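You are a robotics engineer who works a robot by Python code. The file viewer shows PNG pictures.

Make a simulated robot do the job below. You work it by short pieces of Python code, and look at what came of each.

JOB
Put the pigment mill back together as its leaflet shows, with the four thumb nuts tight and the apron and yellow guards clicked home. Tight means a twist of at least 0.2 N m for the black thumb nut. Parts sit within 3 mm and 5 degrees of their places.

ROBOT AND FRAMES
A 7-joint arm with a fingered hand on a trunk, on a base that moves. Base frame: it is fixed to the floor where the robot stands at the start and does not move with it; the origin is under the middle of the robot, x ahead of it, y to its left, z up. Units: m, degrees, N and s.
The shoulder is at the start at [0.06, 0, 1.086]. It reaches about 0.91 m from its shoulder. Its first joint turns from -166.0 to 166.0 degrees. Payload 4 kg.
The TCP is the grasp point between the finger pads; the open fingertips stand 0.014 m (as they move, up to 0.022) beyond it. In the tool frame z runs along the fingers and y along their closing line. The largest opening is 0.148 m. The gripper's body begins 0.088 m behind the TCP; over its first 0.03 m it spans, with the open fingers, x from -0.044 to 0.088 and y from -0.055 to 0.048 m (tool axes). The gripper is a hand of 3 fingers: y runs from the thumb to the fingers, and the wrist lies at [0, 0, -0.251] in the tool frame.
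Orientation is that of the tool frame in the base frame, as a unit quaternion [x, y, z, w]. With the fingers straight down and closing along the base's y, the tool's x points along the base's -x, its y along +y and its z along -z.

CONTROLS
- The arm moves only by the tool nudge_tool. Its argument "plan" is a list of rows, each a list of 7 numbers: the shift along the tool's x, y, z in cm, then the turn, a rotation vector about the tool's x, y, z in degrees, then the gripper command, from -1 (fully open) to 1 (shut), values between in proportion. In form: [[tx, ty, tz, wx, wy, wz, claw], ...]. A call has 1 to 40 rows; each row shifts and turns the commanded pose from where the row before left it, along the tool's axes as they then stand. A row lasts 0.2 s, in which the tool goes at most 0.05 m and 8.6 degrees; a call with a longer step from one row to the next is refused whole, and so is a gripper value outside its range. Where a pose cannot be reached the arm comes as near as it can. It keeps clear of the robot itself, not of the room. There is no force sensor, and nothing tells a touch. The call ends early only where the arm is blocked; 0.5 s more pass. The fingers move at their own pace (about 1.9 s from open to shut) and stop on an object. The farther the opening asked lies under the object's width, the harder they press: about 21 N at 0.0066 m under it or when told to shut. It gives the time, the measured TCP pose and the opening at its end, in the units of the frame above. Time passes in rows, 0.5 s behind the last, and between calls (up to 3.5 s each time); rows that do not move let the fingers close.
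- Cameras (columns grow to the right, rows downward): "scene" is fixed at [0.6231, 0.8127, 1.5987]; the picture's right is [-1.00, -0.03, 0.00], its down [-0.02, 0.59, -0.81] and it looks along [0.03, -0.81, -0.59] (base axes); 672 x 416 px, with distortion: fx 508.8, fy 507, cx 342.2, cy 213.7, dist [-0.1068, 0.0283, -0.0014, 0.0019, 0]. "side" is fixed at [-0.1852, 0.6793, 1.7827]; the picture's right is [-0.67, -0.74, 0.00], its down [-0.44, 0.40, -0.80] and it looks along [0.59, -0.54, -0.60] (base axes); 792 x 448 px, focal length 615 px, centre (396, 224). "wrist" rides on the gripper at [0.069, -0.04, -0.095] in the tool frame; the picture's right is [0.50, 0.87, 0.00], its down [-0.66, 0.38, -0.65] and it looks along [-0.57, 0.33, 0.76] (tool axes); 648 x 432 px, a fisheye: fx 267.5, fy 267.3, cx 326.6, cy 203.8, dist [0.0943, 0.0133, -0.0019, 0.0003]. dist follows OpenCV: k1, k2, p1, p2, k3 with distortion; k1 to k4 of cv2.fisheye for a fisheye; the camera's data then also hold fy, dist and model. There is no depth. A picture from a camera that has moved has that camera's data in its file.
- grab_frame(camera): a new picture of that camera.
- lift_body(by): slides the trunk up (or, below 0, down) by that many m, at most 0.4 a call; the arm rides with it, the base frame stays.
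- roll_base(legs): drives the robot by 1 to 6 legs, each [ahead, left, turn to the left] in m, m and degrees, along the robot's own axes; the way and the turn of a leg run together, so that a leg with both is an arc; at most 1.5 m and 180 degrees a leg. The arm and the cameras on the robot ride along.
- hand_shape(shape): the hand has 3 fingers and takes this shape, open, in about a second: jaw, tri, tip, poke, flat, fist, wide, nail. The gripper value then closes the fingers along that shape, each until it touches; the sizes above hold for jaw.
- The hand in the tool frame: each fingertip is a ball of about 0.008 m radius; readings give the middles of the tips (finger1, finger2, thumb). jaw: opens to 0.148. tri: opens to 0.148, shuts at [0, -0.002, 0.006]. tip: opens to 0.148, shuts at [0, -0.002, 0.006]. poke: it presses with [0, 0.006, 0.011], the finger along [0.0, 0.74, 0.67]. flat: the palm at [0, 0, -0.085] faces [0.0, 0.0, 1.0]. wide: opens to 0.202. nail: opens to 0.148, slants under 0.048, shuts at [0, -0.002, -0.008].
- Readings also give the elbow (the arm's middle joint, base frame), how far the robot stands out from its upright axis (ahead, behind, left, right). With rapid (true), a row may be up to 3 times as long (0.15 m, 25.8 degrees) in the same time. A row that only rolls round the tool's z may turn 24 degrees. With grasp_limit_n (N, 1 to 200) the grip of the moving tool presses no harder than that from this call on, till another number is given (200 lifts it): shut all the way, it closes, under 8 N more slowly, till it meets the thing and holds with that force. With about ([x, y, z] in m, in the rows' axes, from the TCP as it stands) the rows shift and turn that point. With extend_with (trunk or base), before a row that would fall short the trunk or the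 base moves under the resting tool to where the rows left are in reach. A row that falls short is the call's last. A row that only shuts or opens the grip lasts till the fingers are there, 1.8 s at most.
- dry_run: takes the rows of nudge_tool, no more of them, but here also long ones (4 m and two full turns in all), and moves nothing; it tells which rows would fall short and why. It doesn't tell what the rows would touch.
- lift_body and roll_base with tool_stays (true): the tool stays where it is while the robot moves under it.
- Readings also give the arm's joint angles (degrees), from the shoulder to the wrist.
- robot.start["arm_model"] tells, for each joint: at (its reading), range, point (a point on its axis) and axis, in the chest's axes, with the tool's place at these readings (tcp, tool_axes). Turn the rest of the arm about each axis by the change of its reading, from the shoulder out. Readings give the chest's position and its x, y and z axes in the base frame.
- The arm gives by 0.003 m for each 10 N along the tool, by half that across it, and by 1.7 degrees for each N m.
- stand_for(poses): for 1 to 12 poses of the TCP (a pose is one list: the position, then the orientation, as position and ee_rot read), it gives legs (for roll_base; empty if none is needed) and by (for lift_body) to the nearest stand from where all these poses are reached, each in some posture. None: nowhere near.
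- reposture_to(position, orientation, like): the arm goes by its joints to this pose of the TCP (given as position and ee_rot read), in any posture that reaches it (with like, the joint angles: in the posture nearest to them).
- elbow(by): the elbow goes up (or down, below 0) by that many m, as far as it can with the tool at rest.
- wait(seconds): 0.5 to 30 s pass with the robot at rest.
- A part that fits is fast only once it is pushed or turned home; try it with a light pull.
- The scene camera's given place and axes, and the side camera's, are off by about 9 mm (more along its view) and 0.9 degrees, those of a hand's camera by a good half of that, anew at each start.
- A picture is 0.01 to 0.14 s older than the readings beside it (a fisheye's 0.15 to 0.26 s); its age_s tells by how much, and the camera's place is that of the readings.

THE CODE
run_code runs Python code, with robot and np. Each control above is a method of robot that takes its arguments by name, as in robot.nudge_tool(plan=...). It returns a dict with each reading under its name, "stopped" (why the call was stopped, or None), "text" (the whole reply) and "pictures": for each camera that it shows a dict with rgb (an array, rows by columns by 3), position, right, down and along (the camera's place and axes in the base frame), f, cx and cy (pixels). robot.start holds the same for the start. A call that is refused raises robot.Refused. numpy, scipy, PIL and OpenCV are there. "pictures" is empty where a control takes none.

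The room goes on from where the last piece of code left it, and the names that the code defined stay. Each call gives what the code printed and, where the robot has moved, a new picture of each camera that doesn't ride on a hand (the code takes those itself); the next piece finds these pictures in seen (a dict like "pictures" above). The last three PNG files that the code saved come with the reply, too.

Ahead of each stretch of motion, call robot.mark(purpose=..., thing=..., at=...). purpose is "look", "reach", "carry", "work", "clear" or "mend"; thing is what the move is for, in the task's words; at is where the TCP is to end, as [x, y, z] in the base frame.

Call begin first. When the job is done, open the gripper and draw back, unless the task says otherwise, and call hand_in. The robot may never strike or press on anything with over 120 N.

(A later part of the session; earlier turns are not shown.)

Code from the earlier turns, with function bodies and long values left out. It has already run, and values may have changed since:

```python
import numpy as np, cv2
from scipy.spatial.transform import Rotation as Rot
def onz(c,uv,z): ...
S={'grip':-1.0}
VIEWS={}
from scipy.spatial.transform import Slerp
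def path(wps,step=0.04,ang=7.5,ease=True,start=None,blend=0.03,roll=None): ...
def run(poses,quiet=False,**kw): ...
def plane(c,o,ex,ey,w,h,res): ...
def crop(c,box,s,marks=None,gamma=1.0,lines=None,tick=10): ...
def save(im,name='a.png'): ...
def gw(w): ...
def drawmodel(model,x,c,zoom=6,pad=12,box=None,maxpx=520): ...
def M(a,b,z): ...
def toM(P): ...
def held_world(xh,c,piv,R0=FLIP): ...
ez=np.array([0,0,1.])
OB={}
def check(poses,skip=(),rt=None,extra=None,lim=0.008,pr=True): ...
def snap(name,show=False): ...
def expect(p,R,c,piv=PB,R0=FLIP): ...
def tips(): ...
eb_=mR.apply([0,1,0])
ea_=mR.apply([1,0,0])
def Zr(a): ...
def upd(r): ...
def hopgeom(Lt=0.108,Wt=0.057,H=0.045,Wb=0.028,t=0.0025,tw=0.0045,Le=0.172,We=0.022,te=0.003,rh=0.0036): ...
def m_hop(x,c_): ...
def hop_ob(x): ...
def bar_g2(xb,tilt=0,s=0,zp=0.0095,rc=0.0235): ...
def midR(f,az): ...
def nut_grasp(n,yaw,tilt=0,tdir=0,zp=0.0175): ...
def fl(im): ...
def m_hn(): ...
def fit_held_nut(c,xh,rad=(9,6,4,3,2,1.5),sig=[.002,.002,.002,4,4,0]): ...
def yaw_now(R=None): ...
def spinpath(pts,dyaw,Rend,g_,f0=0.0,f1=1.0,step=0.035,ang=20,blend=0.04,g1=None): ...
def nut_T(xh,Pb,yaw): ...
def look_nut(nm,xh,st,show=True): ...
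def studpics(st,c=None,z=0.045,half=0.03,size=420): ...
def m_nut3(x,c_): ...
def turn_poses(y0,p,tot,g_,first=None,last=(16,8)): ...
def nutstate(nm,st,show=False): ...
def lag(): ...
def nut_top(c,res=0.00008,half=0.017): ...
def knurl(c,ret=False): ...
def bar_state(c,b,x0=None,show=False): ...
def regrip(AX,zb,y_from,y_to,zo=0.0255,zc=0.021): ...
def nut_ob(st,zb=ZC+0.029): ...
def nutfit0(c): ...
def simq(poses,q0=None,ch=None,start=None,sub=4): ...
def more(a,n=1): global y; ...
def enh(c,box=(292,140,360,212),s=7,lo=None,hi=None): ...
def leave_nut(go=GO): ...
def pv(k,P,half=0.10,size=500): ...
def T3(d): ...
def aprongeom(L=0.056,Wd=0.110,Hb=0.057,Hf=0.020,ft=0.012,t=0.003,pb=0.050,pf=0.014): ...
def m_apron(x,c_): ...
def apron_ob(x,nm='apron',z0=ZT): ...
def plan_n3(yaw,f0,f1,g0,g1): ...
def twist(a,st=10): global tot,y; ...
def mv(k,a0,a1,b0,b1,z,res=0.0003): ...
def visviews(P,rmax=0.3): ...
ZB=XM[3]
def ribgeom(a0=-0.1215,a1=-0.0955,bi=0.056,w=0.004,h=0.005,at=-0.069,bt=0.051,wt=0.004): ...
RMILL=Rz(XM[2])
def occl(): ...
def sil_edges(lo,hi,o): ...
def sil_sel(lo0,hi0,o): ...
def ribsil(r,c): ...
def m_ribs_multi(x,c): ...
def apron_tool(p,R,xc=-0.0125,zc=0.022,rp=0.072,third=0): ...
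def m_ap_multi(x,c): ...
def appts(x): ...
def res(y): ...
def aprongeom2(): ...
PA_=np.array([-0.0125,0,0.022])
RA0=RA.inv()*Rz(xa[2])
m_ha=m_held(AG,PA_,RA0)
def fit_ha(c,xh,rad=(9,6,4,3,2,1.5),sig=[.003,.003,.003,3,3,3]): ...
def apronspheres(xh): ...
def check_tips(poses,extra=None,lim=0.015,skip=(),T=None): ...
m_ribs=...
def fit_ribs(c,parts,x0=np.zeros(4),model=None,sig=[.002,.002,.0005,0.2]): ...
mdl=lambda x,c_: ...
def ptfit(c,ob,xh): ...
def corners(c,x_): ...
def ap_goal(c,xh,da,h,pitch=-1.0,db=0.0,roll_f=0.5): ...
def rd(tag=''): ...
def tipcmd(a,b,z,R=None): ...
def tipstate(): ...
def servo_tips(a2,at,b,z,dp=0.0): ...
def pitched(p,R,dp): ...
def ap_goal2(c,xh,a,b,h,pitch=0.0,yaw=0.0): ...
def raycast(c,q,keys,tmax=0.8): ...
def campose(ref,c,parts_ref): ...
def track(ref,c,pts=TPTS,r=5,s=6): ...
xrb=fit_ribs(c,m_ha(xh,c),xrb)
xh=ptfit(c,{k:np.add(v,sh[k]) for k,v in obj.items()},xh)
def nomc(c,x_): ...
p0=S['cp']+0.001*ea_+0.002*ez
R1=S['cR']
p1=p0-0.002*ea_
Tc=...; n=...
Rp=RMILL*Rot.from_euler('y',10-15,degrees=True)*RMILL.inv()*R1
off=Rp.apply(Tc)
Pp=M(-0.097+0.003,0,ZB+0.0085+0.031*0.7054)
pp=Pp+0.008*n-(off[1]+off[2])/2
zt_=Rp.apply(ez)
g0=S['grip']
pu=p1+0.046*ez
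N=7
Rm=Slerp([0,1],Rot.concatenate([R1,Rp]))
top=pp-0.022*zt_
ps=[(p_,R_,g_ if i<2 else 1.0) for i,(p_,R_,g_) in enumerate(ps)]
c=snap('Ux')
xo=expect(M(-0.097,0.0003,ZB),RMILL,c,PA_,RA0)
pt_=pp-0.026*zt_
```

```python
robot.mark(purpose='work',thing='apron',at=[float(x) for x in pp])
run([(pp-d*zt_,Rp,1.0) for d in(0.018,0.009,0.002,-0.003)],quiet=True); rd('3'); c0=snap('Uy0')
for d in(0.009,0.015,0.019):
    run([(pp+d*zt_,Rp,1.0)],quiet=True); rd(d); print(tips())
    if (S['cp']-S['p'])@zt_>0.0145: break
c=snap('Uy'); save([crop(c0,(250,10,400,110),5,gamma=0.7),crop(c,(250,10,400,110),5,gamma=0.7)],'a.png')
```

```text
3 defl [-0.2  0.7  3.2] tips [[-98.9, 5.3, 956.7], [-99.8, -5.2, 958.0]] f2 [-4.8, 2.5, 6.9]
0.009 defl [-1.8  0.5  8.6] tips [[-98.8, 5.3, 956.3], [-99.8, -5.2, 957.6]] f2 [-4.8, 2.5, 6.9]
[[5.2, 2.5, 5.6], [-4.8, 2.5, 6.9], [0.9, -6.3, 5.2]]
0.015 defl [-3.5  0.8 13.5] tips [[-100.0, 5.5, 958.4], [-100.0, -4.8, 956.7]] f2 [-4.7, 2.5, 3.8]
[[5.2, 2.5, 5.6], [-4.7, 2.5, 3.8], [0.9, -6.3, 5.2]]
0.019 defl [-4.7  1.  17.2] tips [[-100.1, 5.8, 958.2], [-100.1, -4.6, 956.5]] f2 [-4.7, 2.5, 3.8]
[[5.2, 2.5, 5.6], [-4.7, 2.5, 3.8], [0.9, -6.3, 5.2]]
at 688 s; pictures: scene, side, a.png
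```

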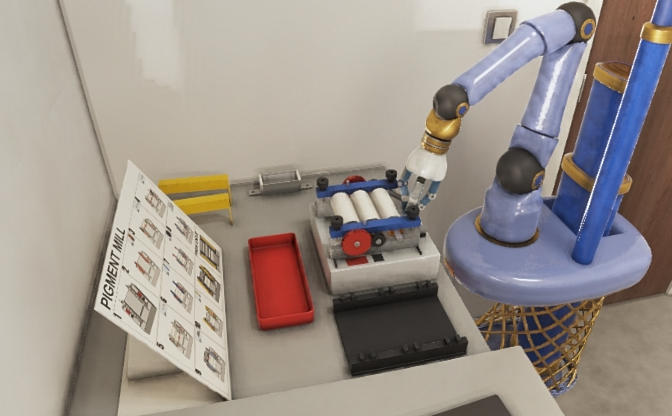

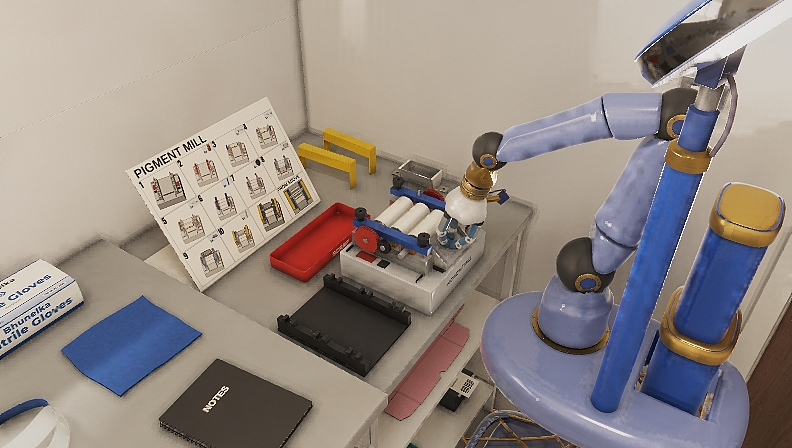

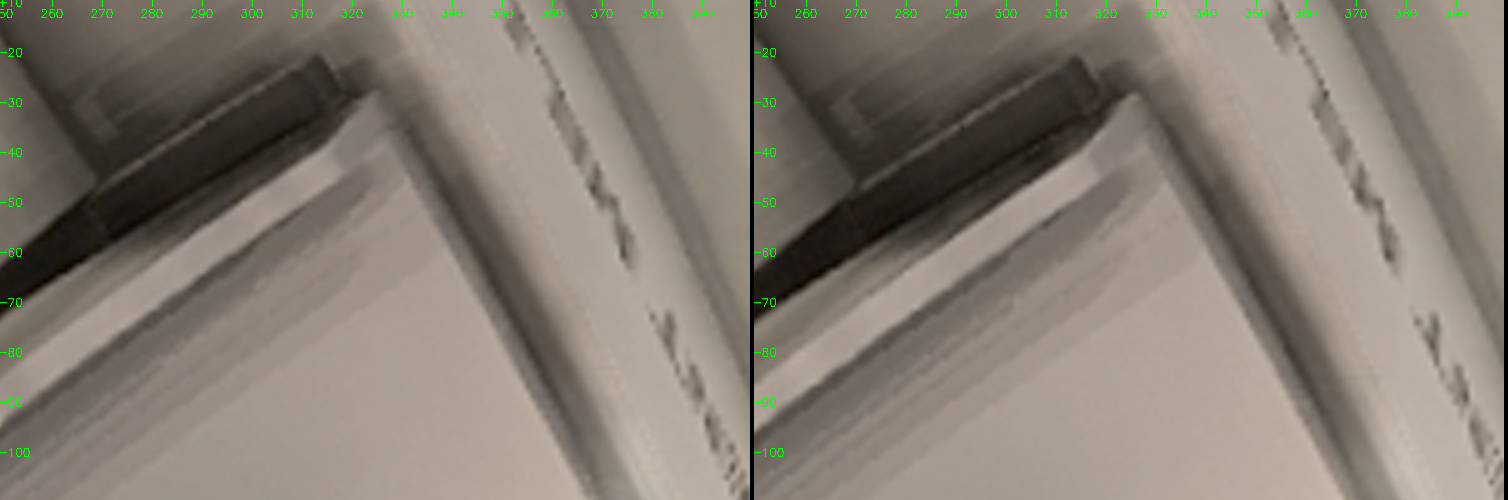

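```python
def rect_patch(cc,P,half=0.006,res=0.0001): return plane(cc,P+half*ea_+half*eb_,-eb_,-ea_,2*half,2*half,res).astype(np.float32).mean(2)
def shift_in_plane(ref,cc,P,half=0.004,srch=0.005):
    A=rect_patch(ref,P,half); B=rect_patch(cc,P,half+srch); gm=lambda I:np.hypot(cv2.Sobel(cv2.GaussianBlur(np.log(I+10),(0,0),2),5,1,0),cv2.Sobel(cv2.GaussianBlur(np.log(I+10),(0,0),2),5,0,1))
    m=cv2.matchTemplate(gm(B),gm(A),cv2.TM_CCOEFF_NORMED); j=np.unravel_index(m.argmax(),m.shape); return -np.array([j[0]*1e-4-srch,j[1]*1e-4-srch]),m.max()
ref=VIEWS['Ua']; ims=[]
Pr=np.ravel(onz(ref,(235.5,83),ZB+0.0085)); Pa_=np.ravel(onz(ref,(246.3,94.7),ZB+0.0085)); Pf=np.ravel(onz(ref,(365,224),ZB+0.0085)); Pg=np.ravel(onz(ref,(373,270),ZB+0.0085))
print(np.round(toM(np.array([Pr,Pa_,Pf,Pg]))*1000,1))
for k in ['Ti','Tj','Tk','Tn','Ts','Tt','Tu','Tv','Tz','Ua','Ub','Uc','Ud','Ue','Uh','Ui','Uk1','Uk2','Uk3','Uk4','Ul','Um','Up','Uq','Ur','Us','Ut0','Uu0','Uu','Uv']:
    cc=VIEWS[k]; s=[shift_in_plane(ref,cc,P,h) for P,h in((Pr,0.003),(Pa_,0.003),(Pf,0.005),(Pg,0.006))]
    print(k,'right a,b',np.round((s[1][0]-s[0][0])*1000,1),'left a,b',np.round((s[2][0]-s[3][0])*1000,1),[round(float(x[1]),2) for x in s])
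```

```text
[[-126.8  -58.   929. ]
 [-126.7  -51.   929. ]
 [-125.    49.7  929. ]
 [ -99.1  104.7  929. ]]
Ti right a,b [-2.6  0.9] left a,b [1.1 2.7] [0.82, 0.69, 0.72, 0.8]
Tj right a,b [-0.1  0.5] left a,b [0.7 0.9] [0.92, 0.57, 0.91, 0.83]
Tk right a,b [1.9 0.2] left a,b [-3.3  0. ] [0.85, 0.61, 0.71, 0.49]
Tn right a,b [-2.4  2.8] left a,b [-1.6  7. ] [0.55, 0.58, 0.64, 0.38]
Ts right a,b [1.6 0.9] left a,b [0.9 4.4] [0.87, 0.6, 0.62, 0.74]
Tt right a,b [0.1 3.2] left a,b [-0.5  0.9] [0.93, 0.49, 0.68, 0.75]
Tu right a,b [0.6 0.1] left a,b [-1.3 -1.5] [0.87, 0.59, 0.76, 0.76]
Tv right a,b [1.3 0.3] left a,b [-1.5  3.8] [0.88, 0.68, 0.74, 0.6]
Tz right a,b [3.3 0.6] left a,b [3.3 4.3] [0.91, 0.62, 0.69, 0.79]
Ua right a,b [0.  0.2] left a,b [0. 0.] [0.98, 0.7, 1.0, 0.99]
Ub right a,b [-0.2  0.2] left a,b [-0.2  0. ] [0.94, 0.67, 0.88, 0.92]
Uc right a,b [0.5 0.5] left a,b [0.1 0.2] [0.91, 0.68, 0.85, 0.93]
Ud right a,b [-0.3  0.4] left a,b [0.7 1.4] [0.9, 0.58, 0.87, 0.95]
Ue right a,b [1.8 0.1] left a,b [0.8 1.6] [0.81, 0.55, 0.76, 0.85]
Uh right a,b [-0.4  3.1] left a,b [-0.1  0.3] [0.88, 0.63, 0.88, 0.92]
Ui right a,b [0.9 0.4] left a,b [1.3 3.1] [0.85, 0.63, 0.76, 0.9]
Uk1 right a,b [2.3 0.4] left a,b [3.  5.8] [0.83, 0.63, 0.71, 0.9]
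Uk2 right a,b [1.  3.7] left a,b [2.  4.7] [0.87, 0.57, 0.72, 0.81]
Uk3 right a,b [0.  0.4] left a,b [0.1 0.7] [0.89, 0.6, 0.86, 0.91]
Uk4 right a,b [-0.6  0.2] left a,b [-0.1  0.2] [0.9, 0.64, 0.86, 0.94]
Ul right a,b [-0.5  0.3] left a,b [0.1 0.5] [0.87, 0.6, 0.92, 0.93]
Um right a,b [1.2 0.4] left a,b [2.  3.2] [0.85, 0.74, 0.92, 0.84]
Up right a,b [0.2 0.1] left a,b [ 0.  -0.1] [0.95, 0.67, 0.85, 0.9]
Uq right a,b [-0.3  0.5] left a,b [2.  4.5] [0.84, 0.56, 0.92, 0.61]
Ur right a,b [-0.2  0.7] left a,b [-0.5 -0.6] [0.87, 0.6, 0.91, 0.57]
Us right a,b [-0.2  0.4] left a,b [2.2 0. ] [0.85, 0.64, 0.94, 0.49]
Ut0 right a,b [-0.2  3.7] left a,b [ 0.  -0.3] [0.85, 0.58, 0.76, 0.54]
Uu0 right a,b [-0.3  1.3] left a,b [0.2 1. ] [0.84, 0.6, 0.77, 0.61]
Uu right a,b [0.2 1.1] left a,b [0.  0.3] [0.82, 0.71, 0.75, 0.42]
Uv right a,b [0.4 0.9] left a,b [3.  5.9] [0.88, 0.63, 0.79, 0.8]
at 688 s; pictures: none, as the robot has not moved
```

```python
robot.mark(purpose='reach',thing='apron',at=[float(x) for x in p0])
pu=p0-0.002*ea_+0.046*ez; g0=gw(0.140)
ps=[(pp+0.008*zt_,Rp,1.0),(pp-0.006*zt_,Rp,1.0),(pp-0.020*zt_,Rp,0.9)]; Rm=Slerp([0,1],Rot.concatenate([Rp,R1])); top=ps[-1][0]; N=5
for i in range(N):
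    f=(i+1)/N; ps.append((top+(pu-top)*f+0.005*np.sin(np.pi*f)*ez,Rm(f),g0))
run(ps,quiet=True,grasp_limit_n=200); print(tips(),S['r']['width'],S['r']['t'])
if S['r']['width']<0.135: run([ps[-1][:2]+(gw(0.144),)],quiet=True); print(tips(),S['r']['width'],S['r']['t']); g0=gw(0.144)
if S['r']['width']>0.135:
    pg=p0+0.0005*ea_
    run([(pu-0.015*ez,R1,g0),(pu-0.032*ez,R1,g0),(pg-0.002*ea_-0.003*ez,R1,g0),(pg-0.001*ea_-0.003*ez,R1,g0),(pg,R1,g0)],quiet=True); rd('round'); c=snap('Va')
    save([crop(c,(190,60,270,140),6,gamma=0.6),crop(c,(250,200,370,320),4,gamma=0.8),c['rgb']],'a.png')
```

```text
[[62.5, 36.0, 7.1], [-62.1, 36.8, 5.8], [0.7, -71.8, 5.9]] 0.121 690.0
[[68.6, 39.7, 5.6], [-70.4, 40.0, 6.0], [-0.1, -80.2, 5.4]] 0.1414 690.9
round defl [-0.3  1.3  2.7] tips [[-105.7, 71.2, 947.5], [-106.9, -68.0, 944.7]] f2 [-70.4, 40.0, 6.0]
at 692 s; pictures: scene, side, a.png
```

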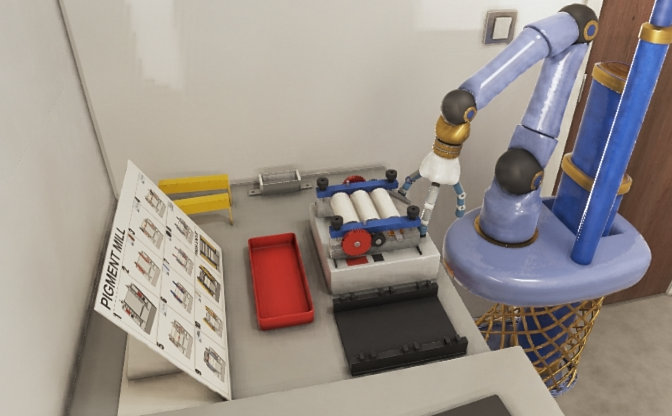

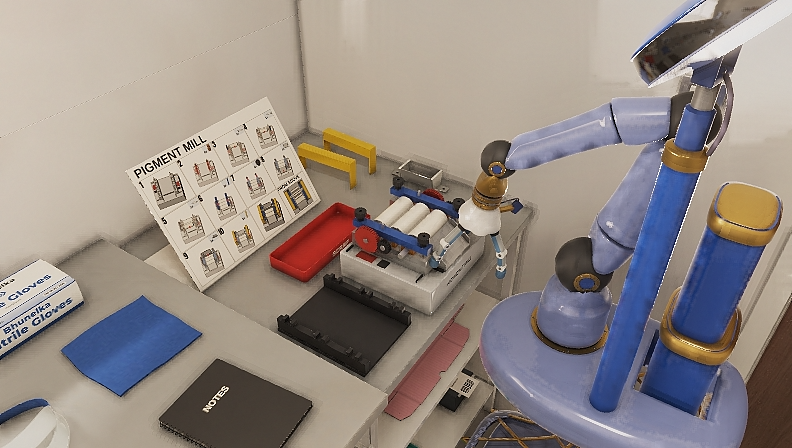

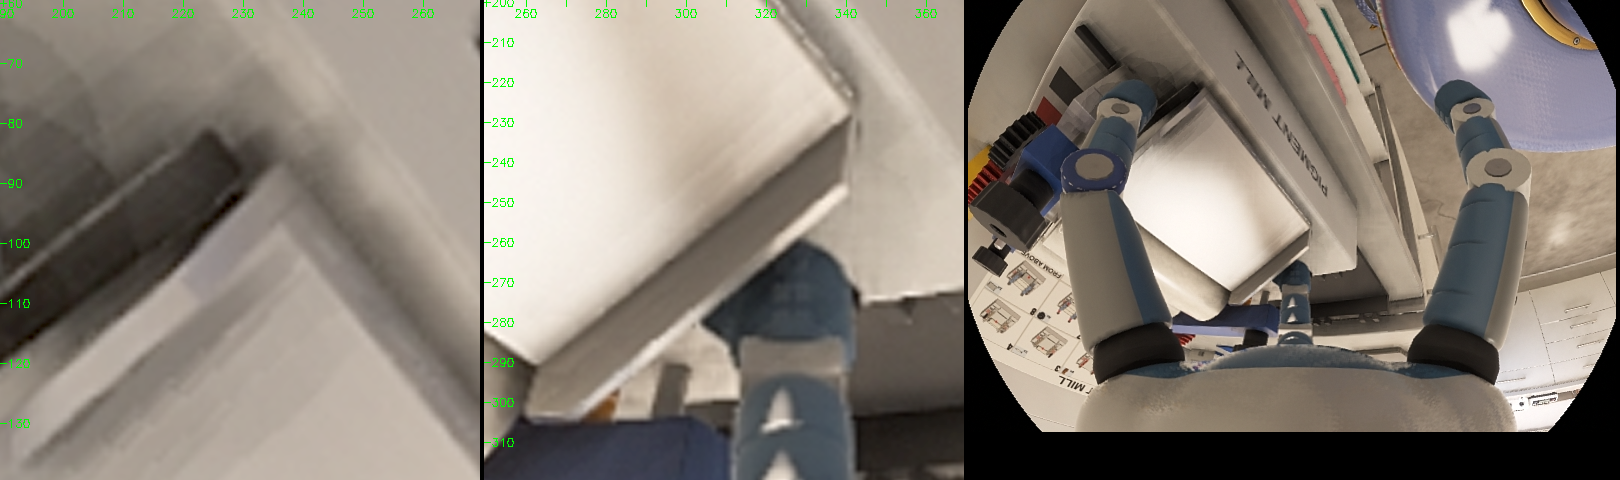

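```python
robot.mark(purpose='work',thing='apron',at=[float(x) for x in pg+0.003*ez])
pg=pg-0.002*ez
run([(pg,R1,1.0)]*2,quiet=True,grasp_limit_n=1)
for i in range(4):
    if S['r']['fingertips'][0][0]<0.008: break
    run([(pg,R1,1.0)],quiet=True) if False else upd(robot.wait(seconds=1.5)); print(tips(),S['r']['t'])
upd(robot.wait(seconds=0.7)); rd('closed'); print(tips(),S['r']['t']); c0=snap('Vb')
save([crop(c0,(190,60,270,140),6,gamma=0.6),crop(c0,(250,200,370,320),4,gamma=0.8),c0['rgb']],'a.png')
```

```text
[[39.2, 22.6, 5.9], [-61.4, 36.4, 5.9], [0.4, -74.6, 6.1]] 694.6
[[20.6, 12.3, 5.8], [-61.4, 36.4, 5.9], [0.4, -74.6, 6.1]] 696.2
[[5.0, 3.3, 5.2], [-61.1, 35.9, 6.1], [0.0, -69.7, 6.2]] 697.7
closed defl [0.7 0.2 1.6] tips [[-110.9, 62.8, 943.3], [-112.0, -58.8, 941.3]] f2 [-61.1, 37.0, 5.8]
[[5.0, 3.3, 5.2], [-61.1, 37.0, 5.8], [-0.2, -68.2, 4.9]] 698.4
at 698 s; pictures: scene, side, a.png
```

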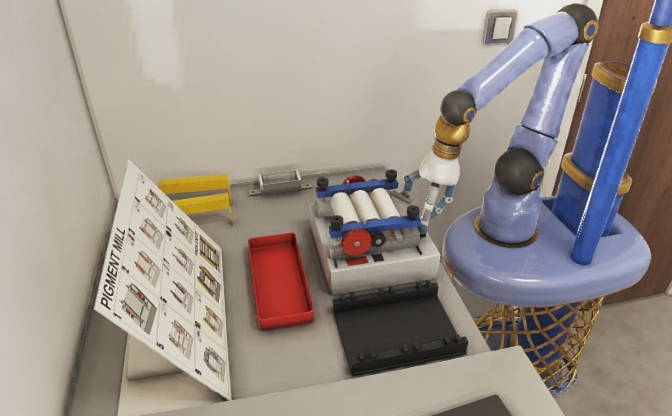

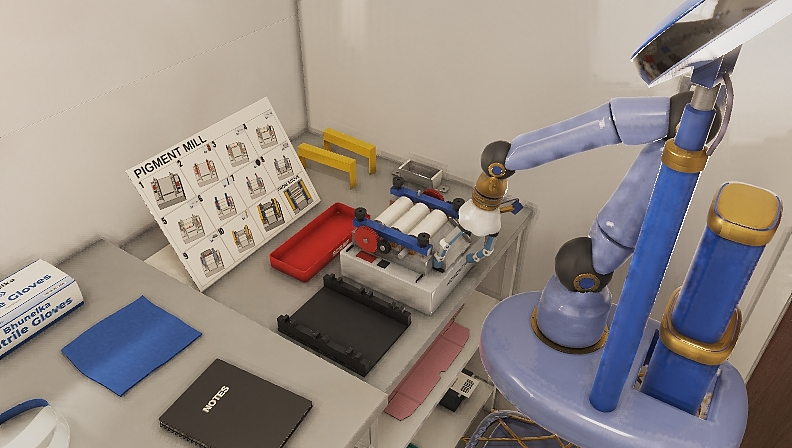

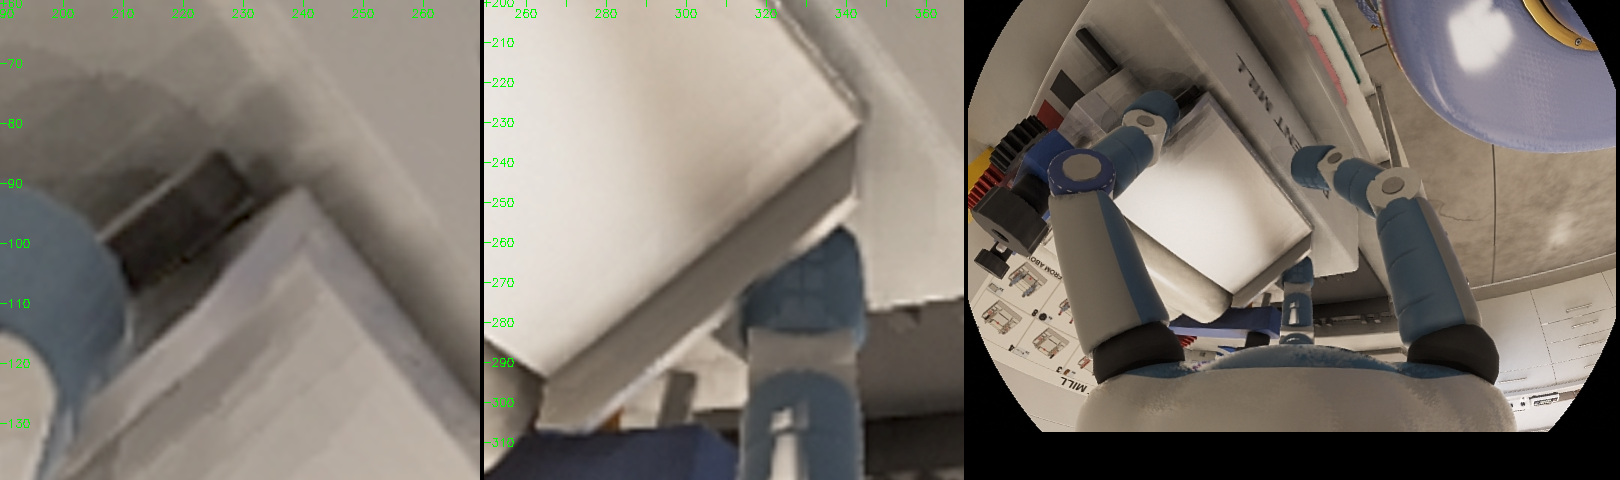

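```python
run([(pg-d*ea_+0.0008*ez,R1,1.0) for d in(0.0015,0.003,0.003,0.003)],quiet=True); rd('fwd'); print(tips(),S['r']['width'],S['r']['t'])
c=snap('Vc'); save([crop(c,(190,60,270,140),6,gamma=0.6),crop(c,(250,200,370,320),4,gamma=0.8),crop(c0,(190,60,270,140),6,gamma=0.6),crop(c0,(250,200,370,320),4,gamma=0.8)],'a.png')
```

```text
fwd defl [1.4 1.  1.6] tips [[-112.4, 64.1, 944.0], [-114.2, -57.9, 942.2]] f2 [-62.1, 36.9, 6.2]
[[5.0, 3.3, 5.2], [-62.1, 36.9, 6.2], [-0.2, -68.2, 4.9]] 0.0823 699.2
at 699 s; pictures: scene, side, a.png
```

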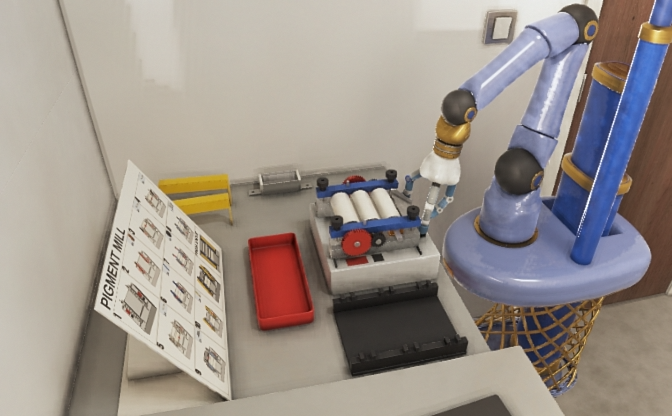

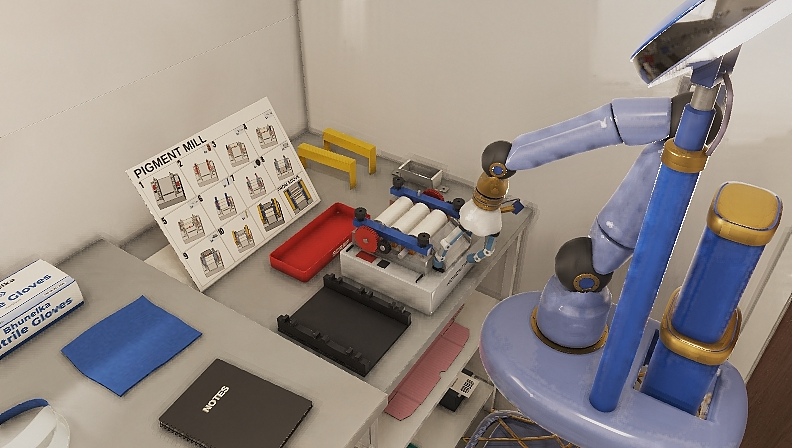

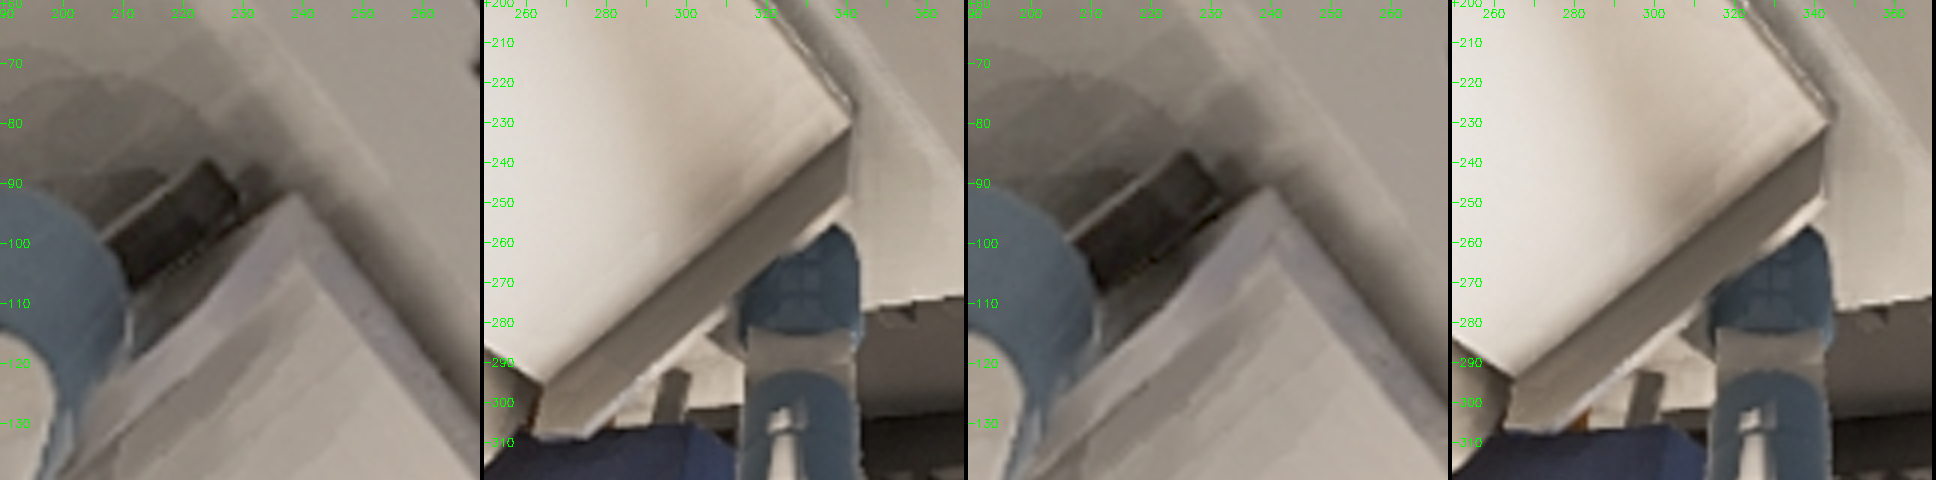

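```python
run([(pg-d*ea_+h*ez,R1,1.0) for d,h in((0.001,0.0015),(0,0.003),(0,0.005),(0,0.005),(0,0.005))],quiet=True); rd('up'); print(tips(),S['r']['width'],S['r']['t'])
c=snap('Vd'); save([crop(c,(190,60,270,140),6,gamma=0.6),crop(c,(250,200,370,320),4,gamma=0.8),crop(c0,(190,60,270,140),6,gamma=0.6),crop(c0,(250,200,370,320),4,gamma=0.8)],'a.png')
ref=VIEWS['Va']; Pr=np.ravel(onz(ref,(226.5,84),ZB+0.0085)); Pa_=np.ravel(onz(ref,(236.5,97.5),ZB+0.0085)); Pf=np.ravel(onz(ref,(338,228),ZB+0.0085))
for k in['Va','Vb','Vc','Vd']:
    cc=VIEWS[k]; s=[shift_in_plane(ref,cc,P,h) for P,h in((Pr,0.003),(Pa_,0.003),(Pf,0.005))]; print(k,np.round((s[1][0]-s[0][0])*1000,1),np.round((s[2][0]-s[0][0])*1000,1),np.round(cc['P'],4))
```

```text
up defl [ 0.5  0.7 -0.1] tips [[-111.2, 63.8, 946.2], [-112.2, -58.3, 944.5]] f2 [-61.3, 37.5, 6.2]
[[5.0, 3.3, 5.2], [-61.3, 37.5, 6.2], [-0.2, -68.2, 4.9]] 0.0822 700.3
Va [0.  0.1] [0. 0.] [ 0.4609 -0.1158  0.944 ]
Vb [-0.4  1.1] [ 0.2 -0.7] [ 0.462  -0.1165  0.9415]
Vc [-1.1  1.2] [-0.1 -0.7] [ 0.4596 -0.1167  0.9422]
Vd [-2.3 -2.9] [ 0.2 -0.5] [ 0.4612 -0.1161  0.9453]
at 700 s; pictures: scene, side, a.png
```

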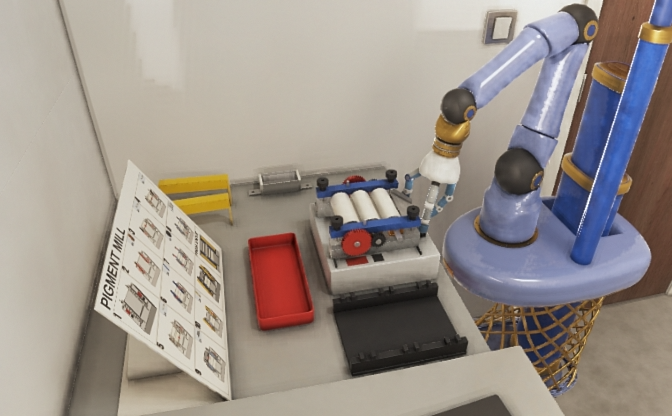

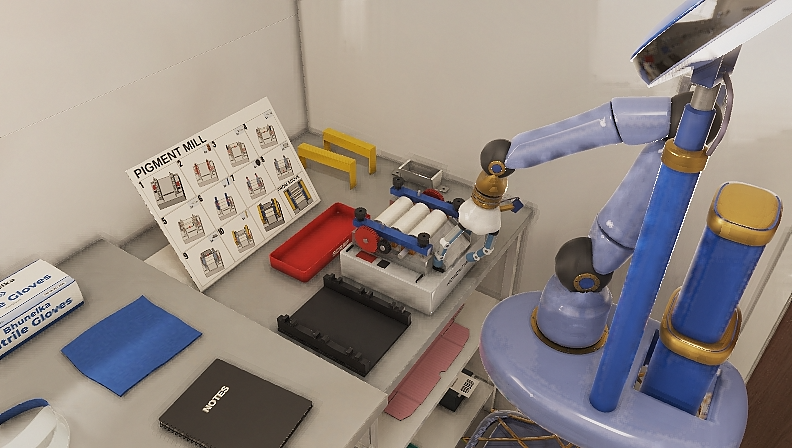

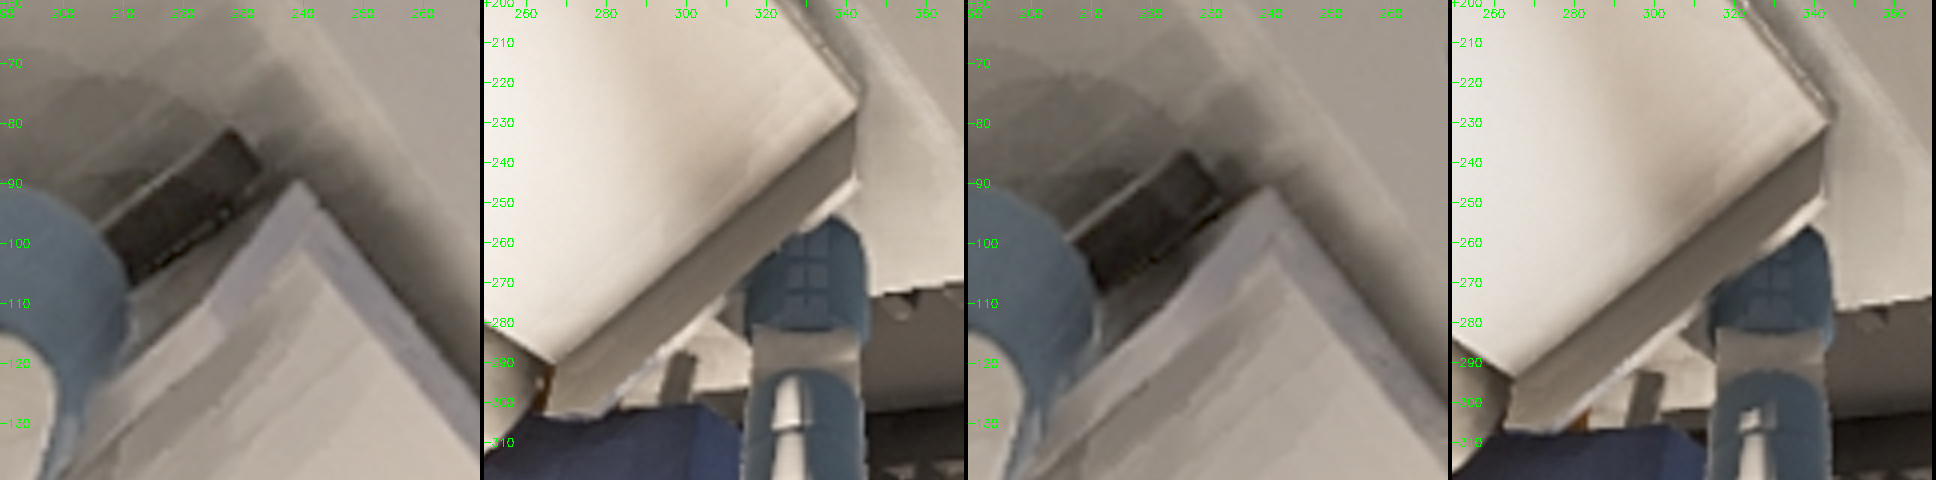

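```python
robot.mark(purpose='mend',thing='apron',at=[float(x) for x in pg+0.03*ez])
Tm=M(-0.110,0.0003,0.9415); dR=RMILL*Rot.from_euler('ZY',[-5,-1.0],degrees=True)*RMILL.inv(); pe=Tm+dR.apply(pg-Tm)+0.0055*ea_-0.001*eb_; Re=dR*R1; Rm=Slerp([0,1],Rot.concatenate([R1,Re]))
run([(pg+0.001*ez,R1,1.0)],quiet=True)
run([(pg+(pe-pg)*f,Rm(f),1.0) for f in(0.33,0.66,1,1)],quiet=True,grasp_limit_n=200); rd('gripped'); print(tips(),S['r']['width'],S['r']['t'],S['r']['joint angles'])
c=snap('Ve'); save([crop(c,(190,55,270,135),8,gamma=0.6),crop(c,(250,190,370,320),6,gamma=0.8)],'a.png')
```

```text
gripped defl [ 0.1 -0.6  2.4] tips [[-111.4, 61.1, 942.7], [-113.0, -58.8, 941.7]] f2 [-51.3, 41.6, 5.7]
[[-14.6, -8.6, -10.0], [-51.3, 41.6, 5.7], [0.2, -66.7, 4.8]] 0.0787 702.1 [-22.2, -24.2, -10.7, 144.6, -8.5, 48.1, -96.8]
at 702 s; pictures: scene, side, a.png
```

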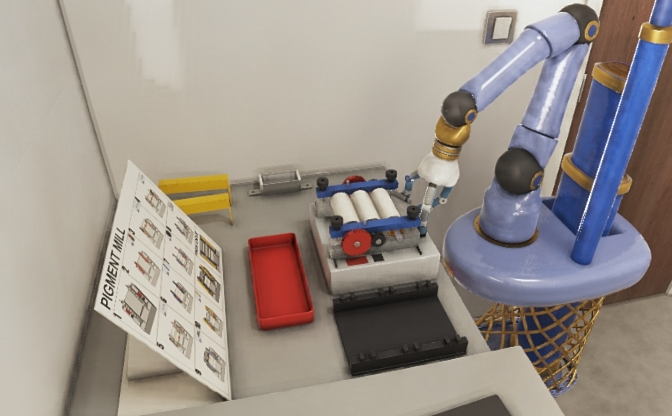

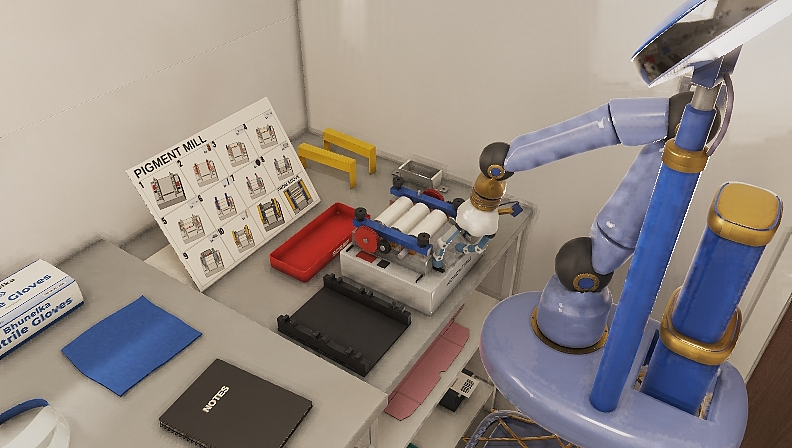

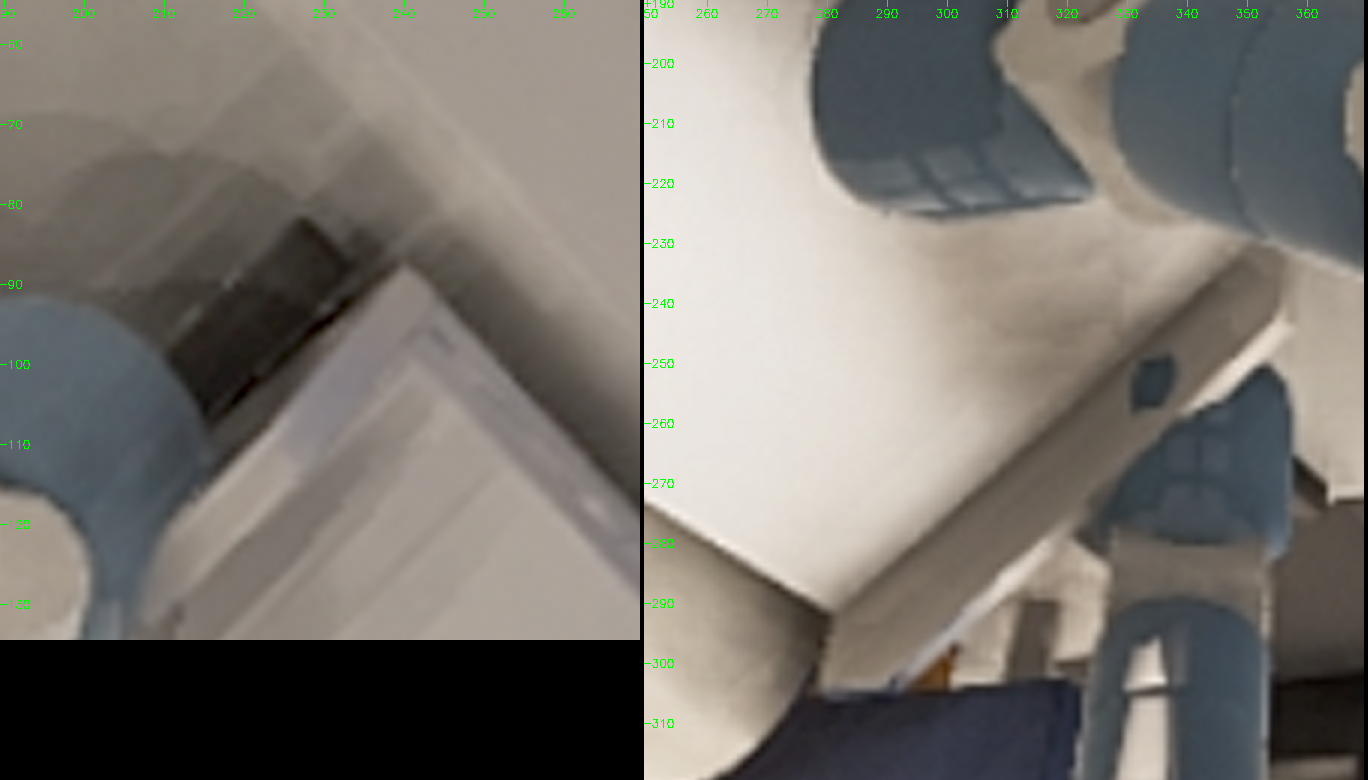

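```python
print(np.round(tipstate()[1]*1000,1))
S['cp']=S['cp']+0.0012*ez; pe=S['cp'].copy()
ps=[(pe+h*ez-0.0005*ea_,Re,1.0) for h in(0.003,0.012,0.023,0.029,0.025,0.018,0.0145,0.0145)]
run(ps,quiet=True); rd('over'); print(tips(),S['r']['width'],S['r']['t'])
c=snap('Vf'); xrb=fit_ribs(c,m_ha(xh,c),xrb); save([crop(c,(190,55,270,135),8,gamma=0.6),crop(c,(250,190,370,320),6,gamma=0.8)],'a.png'); save(crop(c,(110,50,400,330),3.5),'b.png')
```

```text
[[-126.6   -0.   954.8]
 [-111.4   61.1  942.7]
 [-113.   -58.8  941.7]]
over defl [-0.3 -0.   0.6] tips [[-106.8, 61.7, 956.1], [-114.9, -56.9, 955.8]] f2 [-56.3, 39.2, 6.5]
[[-15.4, -8.7, -9.6], [-56.3, 39.2, 6.5], [0.7, -65.1, 4.7]] 0.0779 703.8
ribs [-0.82  0.72  2.21] 0.32 [0.39 0.37 0.49] (51, 0.1727927756682167)
at 704 s; pictures: scene, side, a.png, b.png
```

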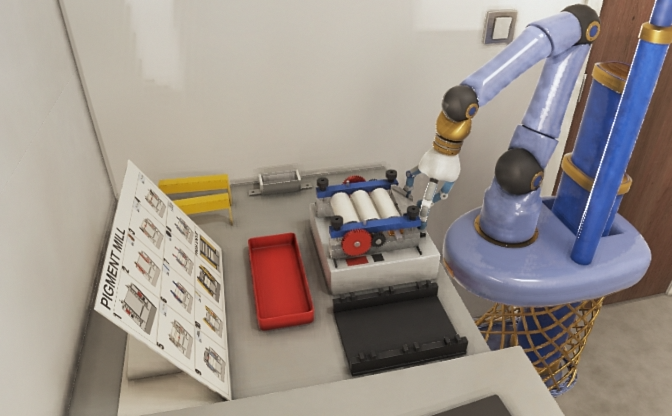

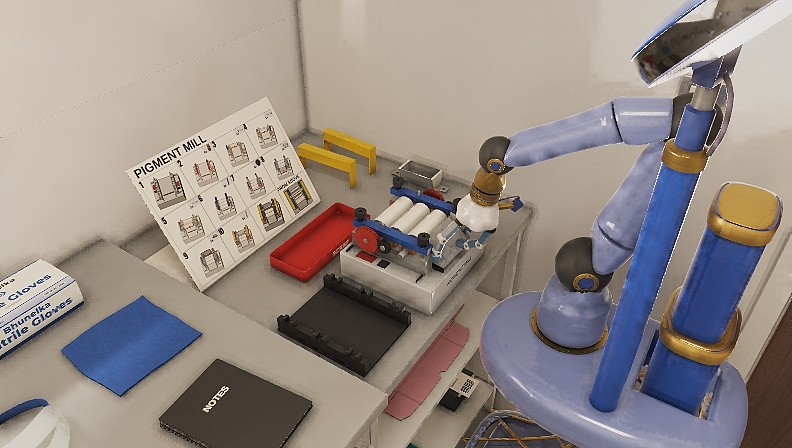

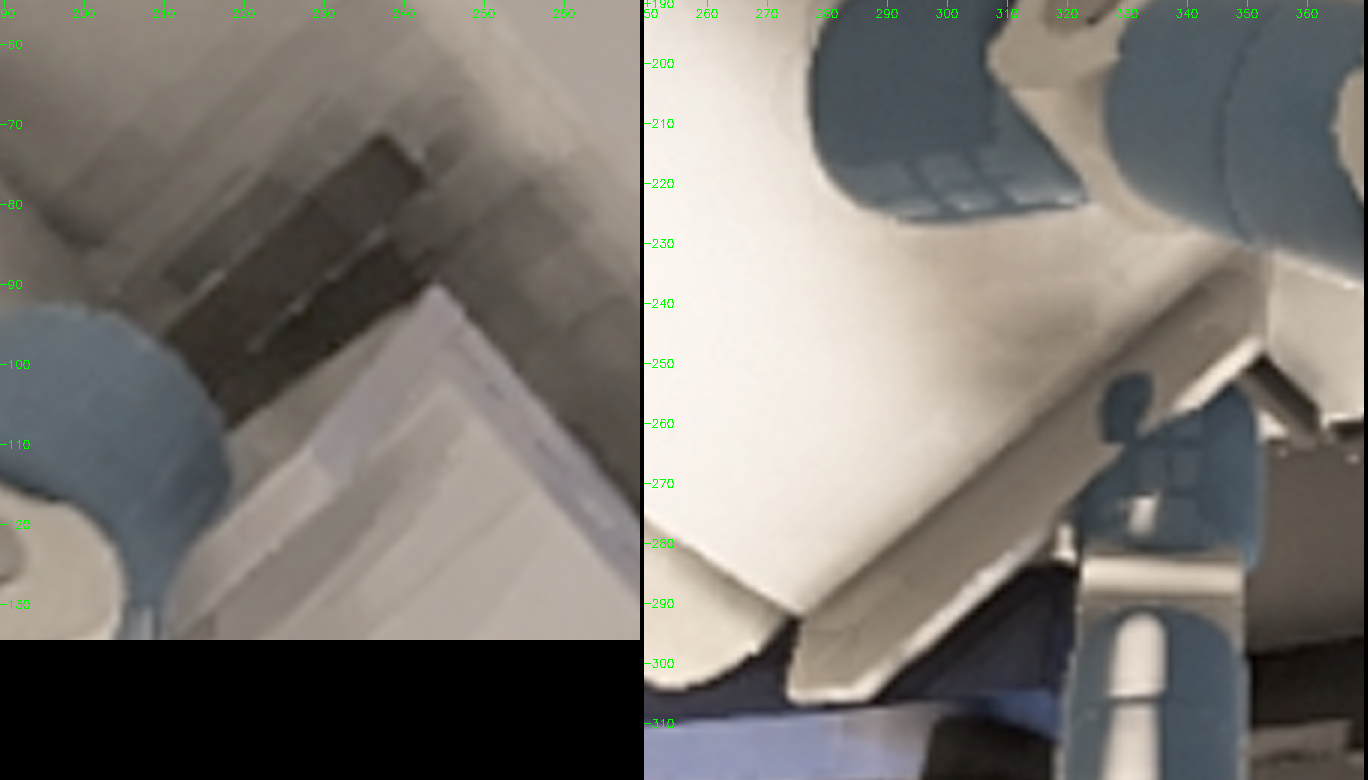

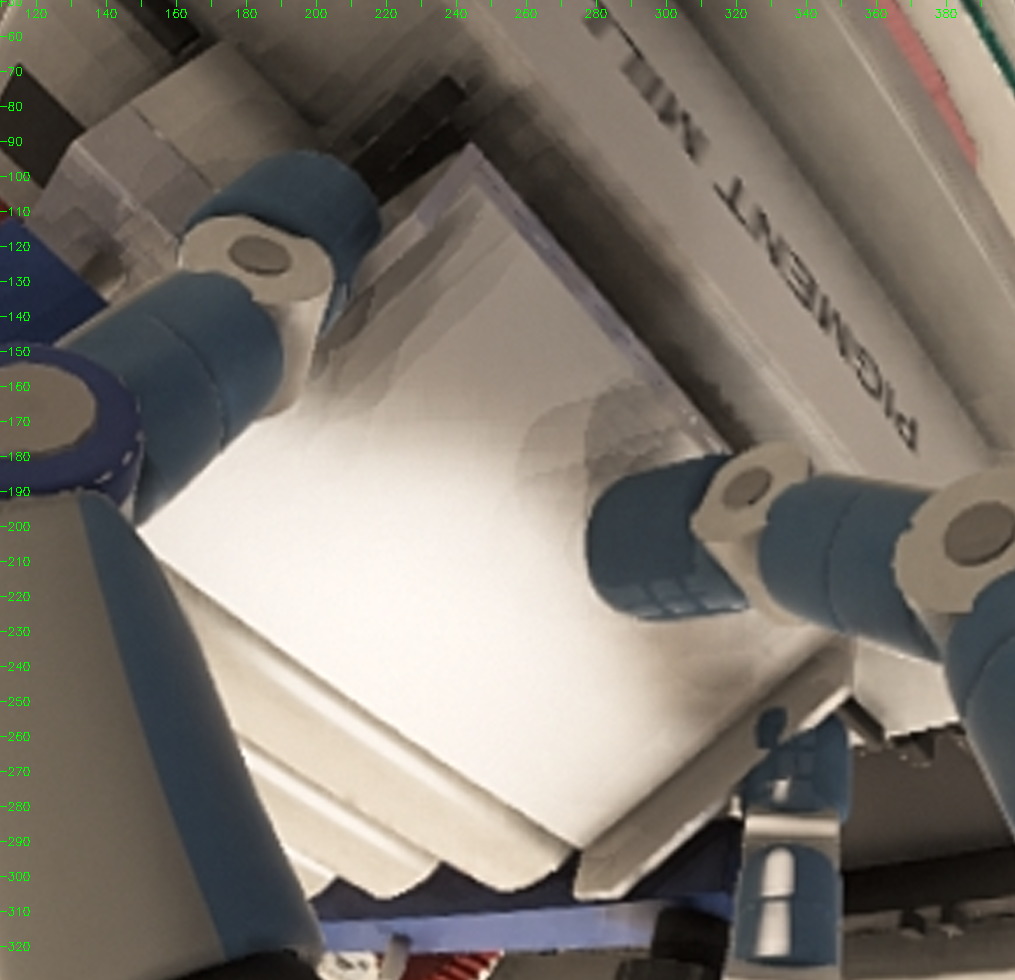

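```python
ob={'nbf':(244,90),'ntf_o':(227.7,111),'ntf_i':(231,115),'npf':(244.5,101.5),'ftf_o':(353.3,247.5),'fk_o':(287.3,306.3),'ftb_o':(273.7,305.7),'fpb':(276,292)}
xh=ptfit(c,ob,xh); print(xh); corners(c,xh); nomc(c,xh)
p,R=held_world(xh,c,PA_,RA0); print('tips on part',np.round(R.inv().apply(c['P']+c['Rt'].apply(np.array(S['r']['fingertips']))-p)*1000,1).tolist())
c['mill']=(M(-0.0005,0.0005,ZB+0.0007),RMILL*Zr(0.15)); pc,Rc=ap_goal2(c,xh,-0.0992,-0.0002,0.0125,pitch=0.0); print((pc-S['cp'])*1000,(Rc*S['cR'].inv()).as_rotvec(degrees=True)); check_tips([(pc,Rc,1),(pc-0.012*ez,Rc,1)],skip=[k for k in OB if k.startswith('apronS')],lim=0.008); print(simq([(pc-0.012*ez,Rc,1)],sub=2)[0])
```

```text
[ 2.  -0.4 -0.4 -0.   0.4  0.4 -1.7  0.  -0.2 -0.5 -1.1 -0.8  1.3  0.7 -0.2  0.6]
[-0.0288 -0.013   0.0056 -4.0267 10.1575 -2.8528]
{'nbf': [-126.3, -50.6, 11.9], 'nbb': [-70.5, -52.9, 12.1], 'fbf': [-121.9, 57.2, 10.6], 'fbb': [-66.0, 54.9, 10.8], 'npb': [-70.5, -49.8, 59.9], 'fpb': [-66.3, 52.9, 58.7]}
nominal [-97.    2.3  13.5] [-2.03 -0.21 -0.67]
tips on part [[-29.0, -2.6, 34.3], [-11.5, 58.9, 22.6], [-15.3, -59.9, 21.1]]
[-1.425  -4.7355 -0.2028] [0.5982 0.3629 2.1763]
clearance mm {'cheekL': (7.6, 1), 'rib1': (6.1, 1)}
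[[ -22.9467  -24.9793  -12.9775  144.937    -8.292    48.6298 -100.6807]]
at 704 s; pictures: none, as the robot has not moved
```

```python
robot.mark(purpose='carry',thing='apron',at=[float(x) for x in pc-0.011*ez])
p0_=S['cp'].copy(); Rm=Slerp([0,1],Rot.concatenate([S['cR'],Rc]))
run([((p0_+pc)/2,Rm(0.5),1.0),(pc,Rc,1.0),(pc,Rc,1.0)],quiet=True); rd('aligned'); ref1=c
c=snap('Vg'); xrb=fit_ribs(c,m_ha(xh,c),xrb); save([crop(c,(190,55,270,135),8,gamma=0.6),crop(c,(250,190,370,320),6,gamma=0.8)],'a.png')
print(track(ref1,c,[(244.5,101.5),(229,113),(350,248),(276,292),(280,306)]))
```

```text
aligned defl [-0.5  1.3 -0.7] tips [[-110.2, 60.6, 957.3], [-115.2, -57.2, 953.5]] f2 [-58.3, 38.9, 4.8]
ribs [-0.45  1.66  2.25] 0.31 [0.4  0.37 0.49] (47, 0.06536060497264488)
[(0.6, 1.0), (0.4, 1.4), (-5.0, 3.8), (-3.6, -1.4), (-3.8, -1.2)]
at 705 s; pictures: scene, side, a.png
```

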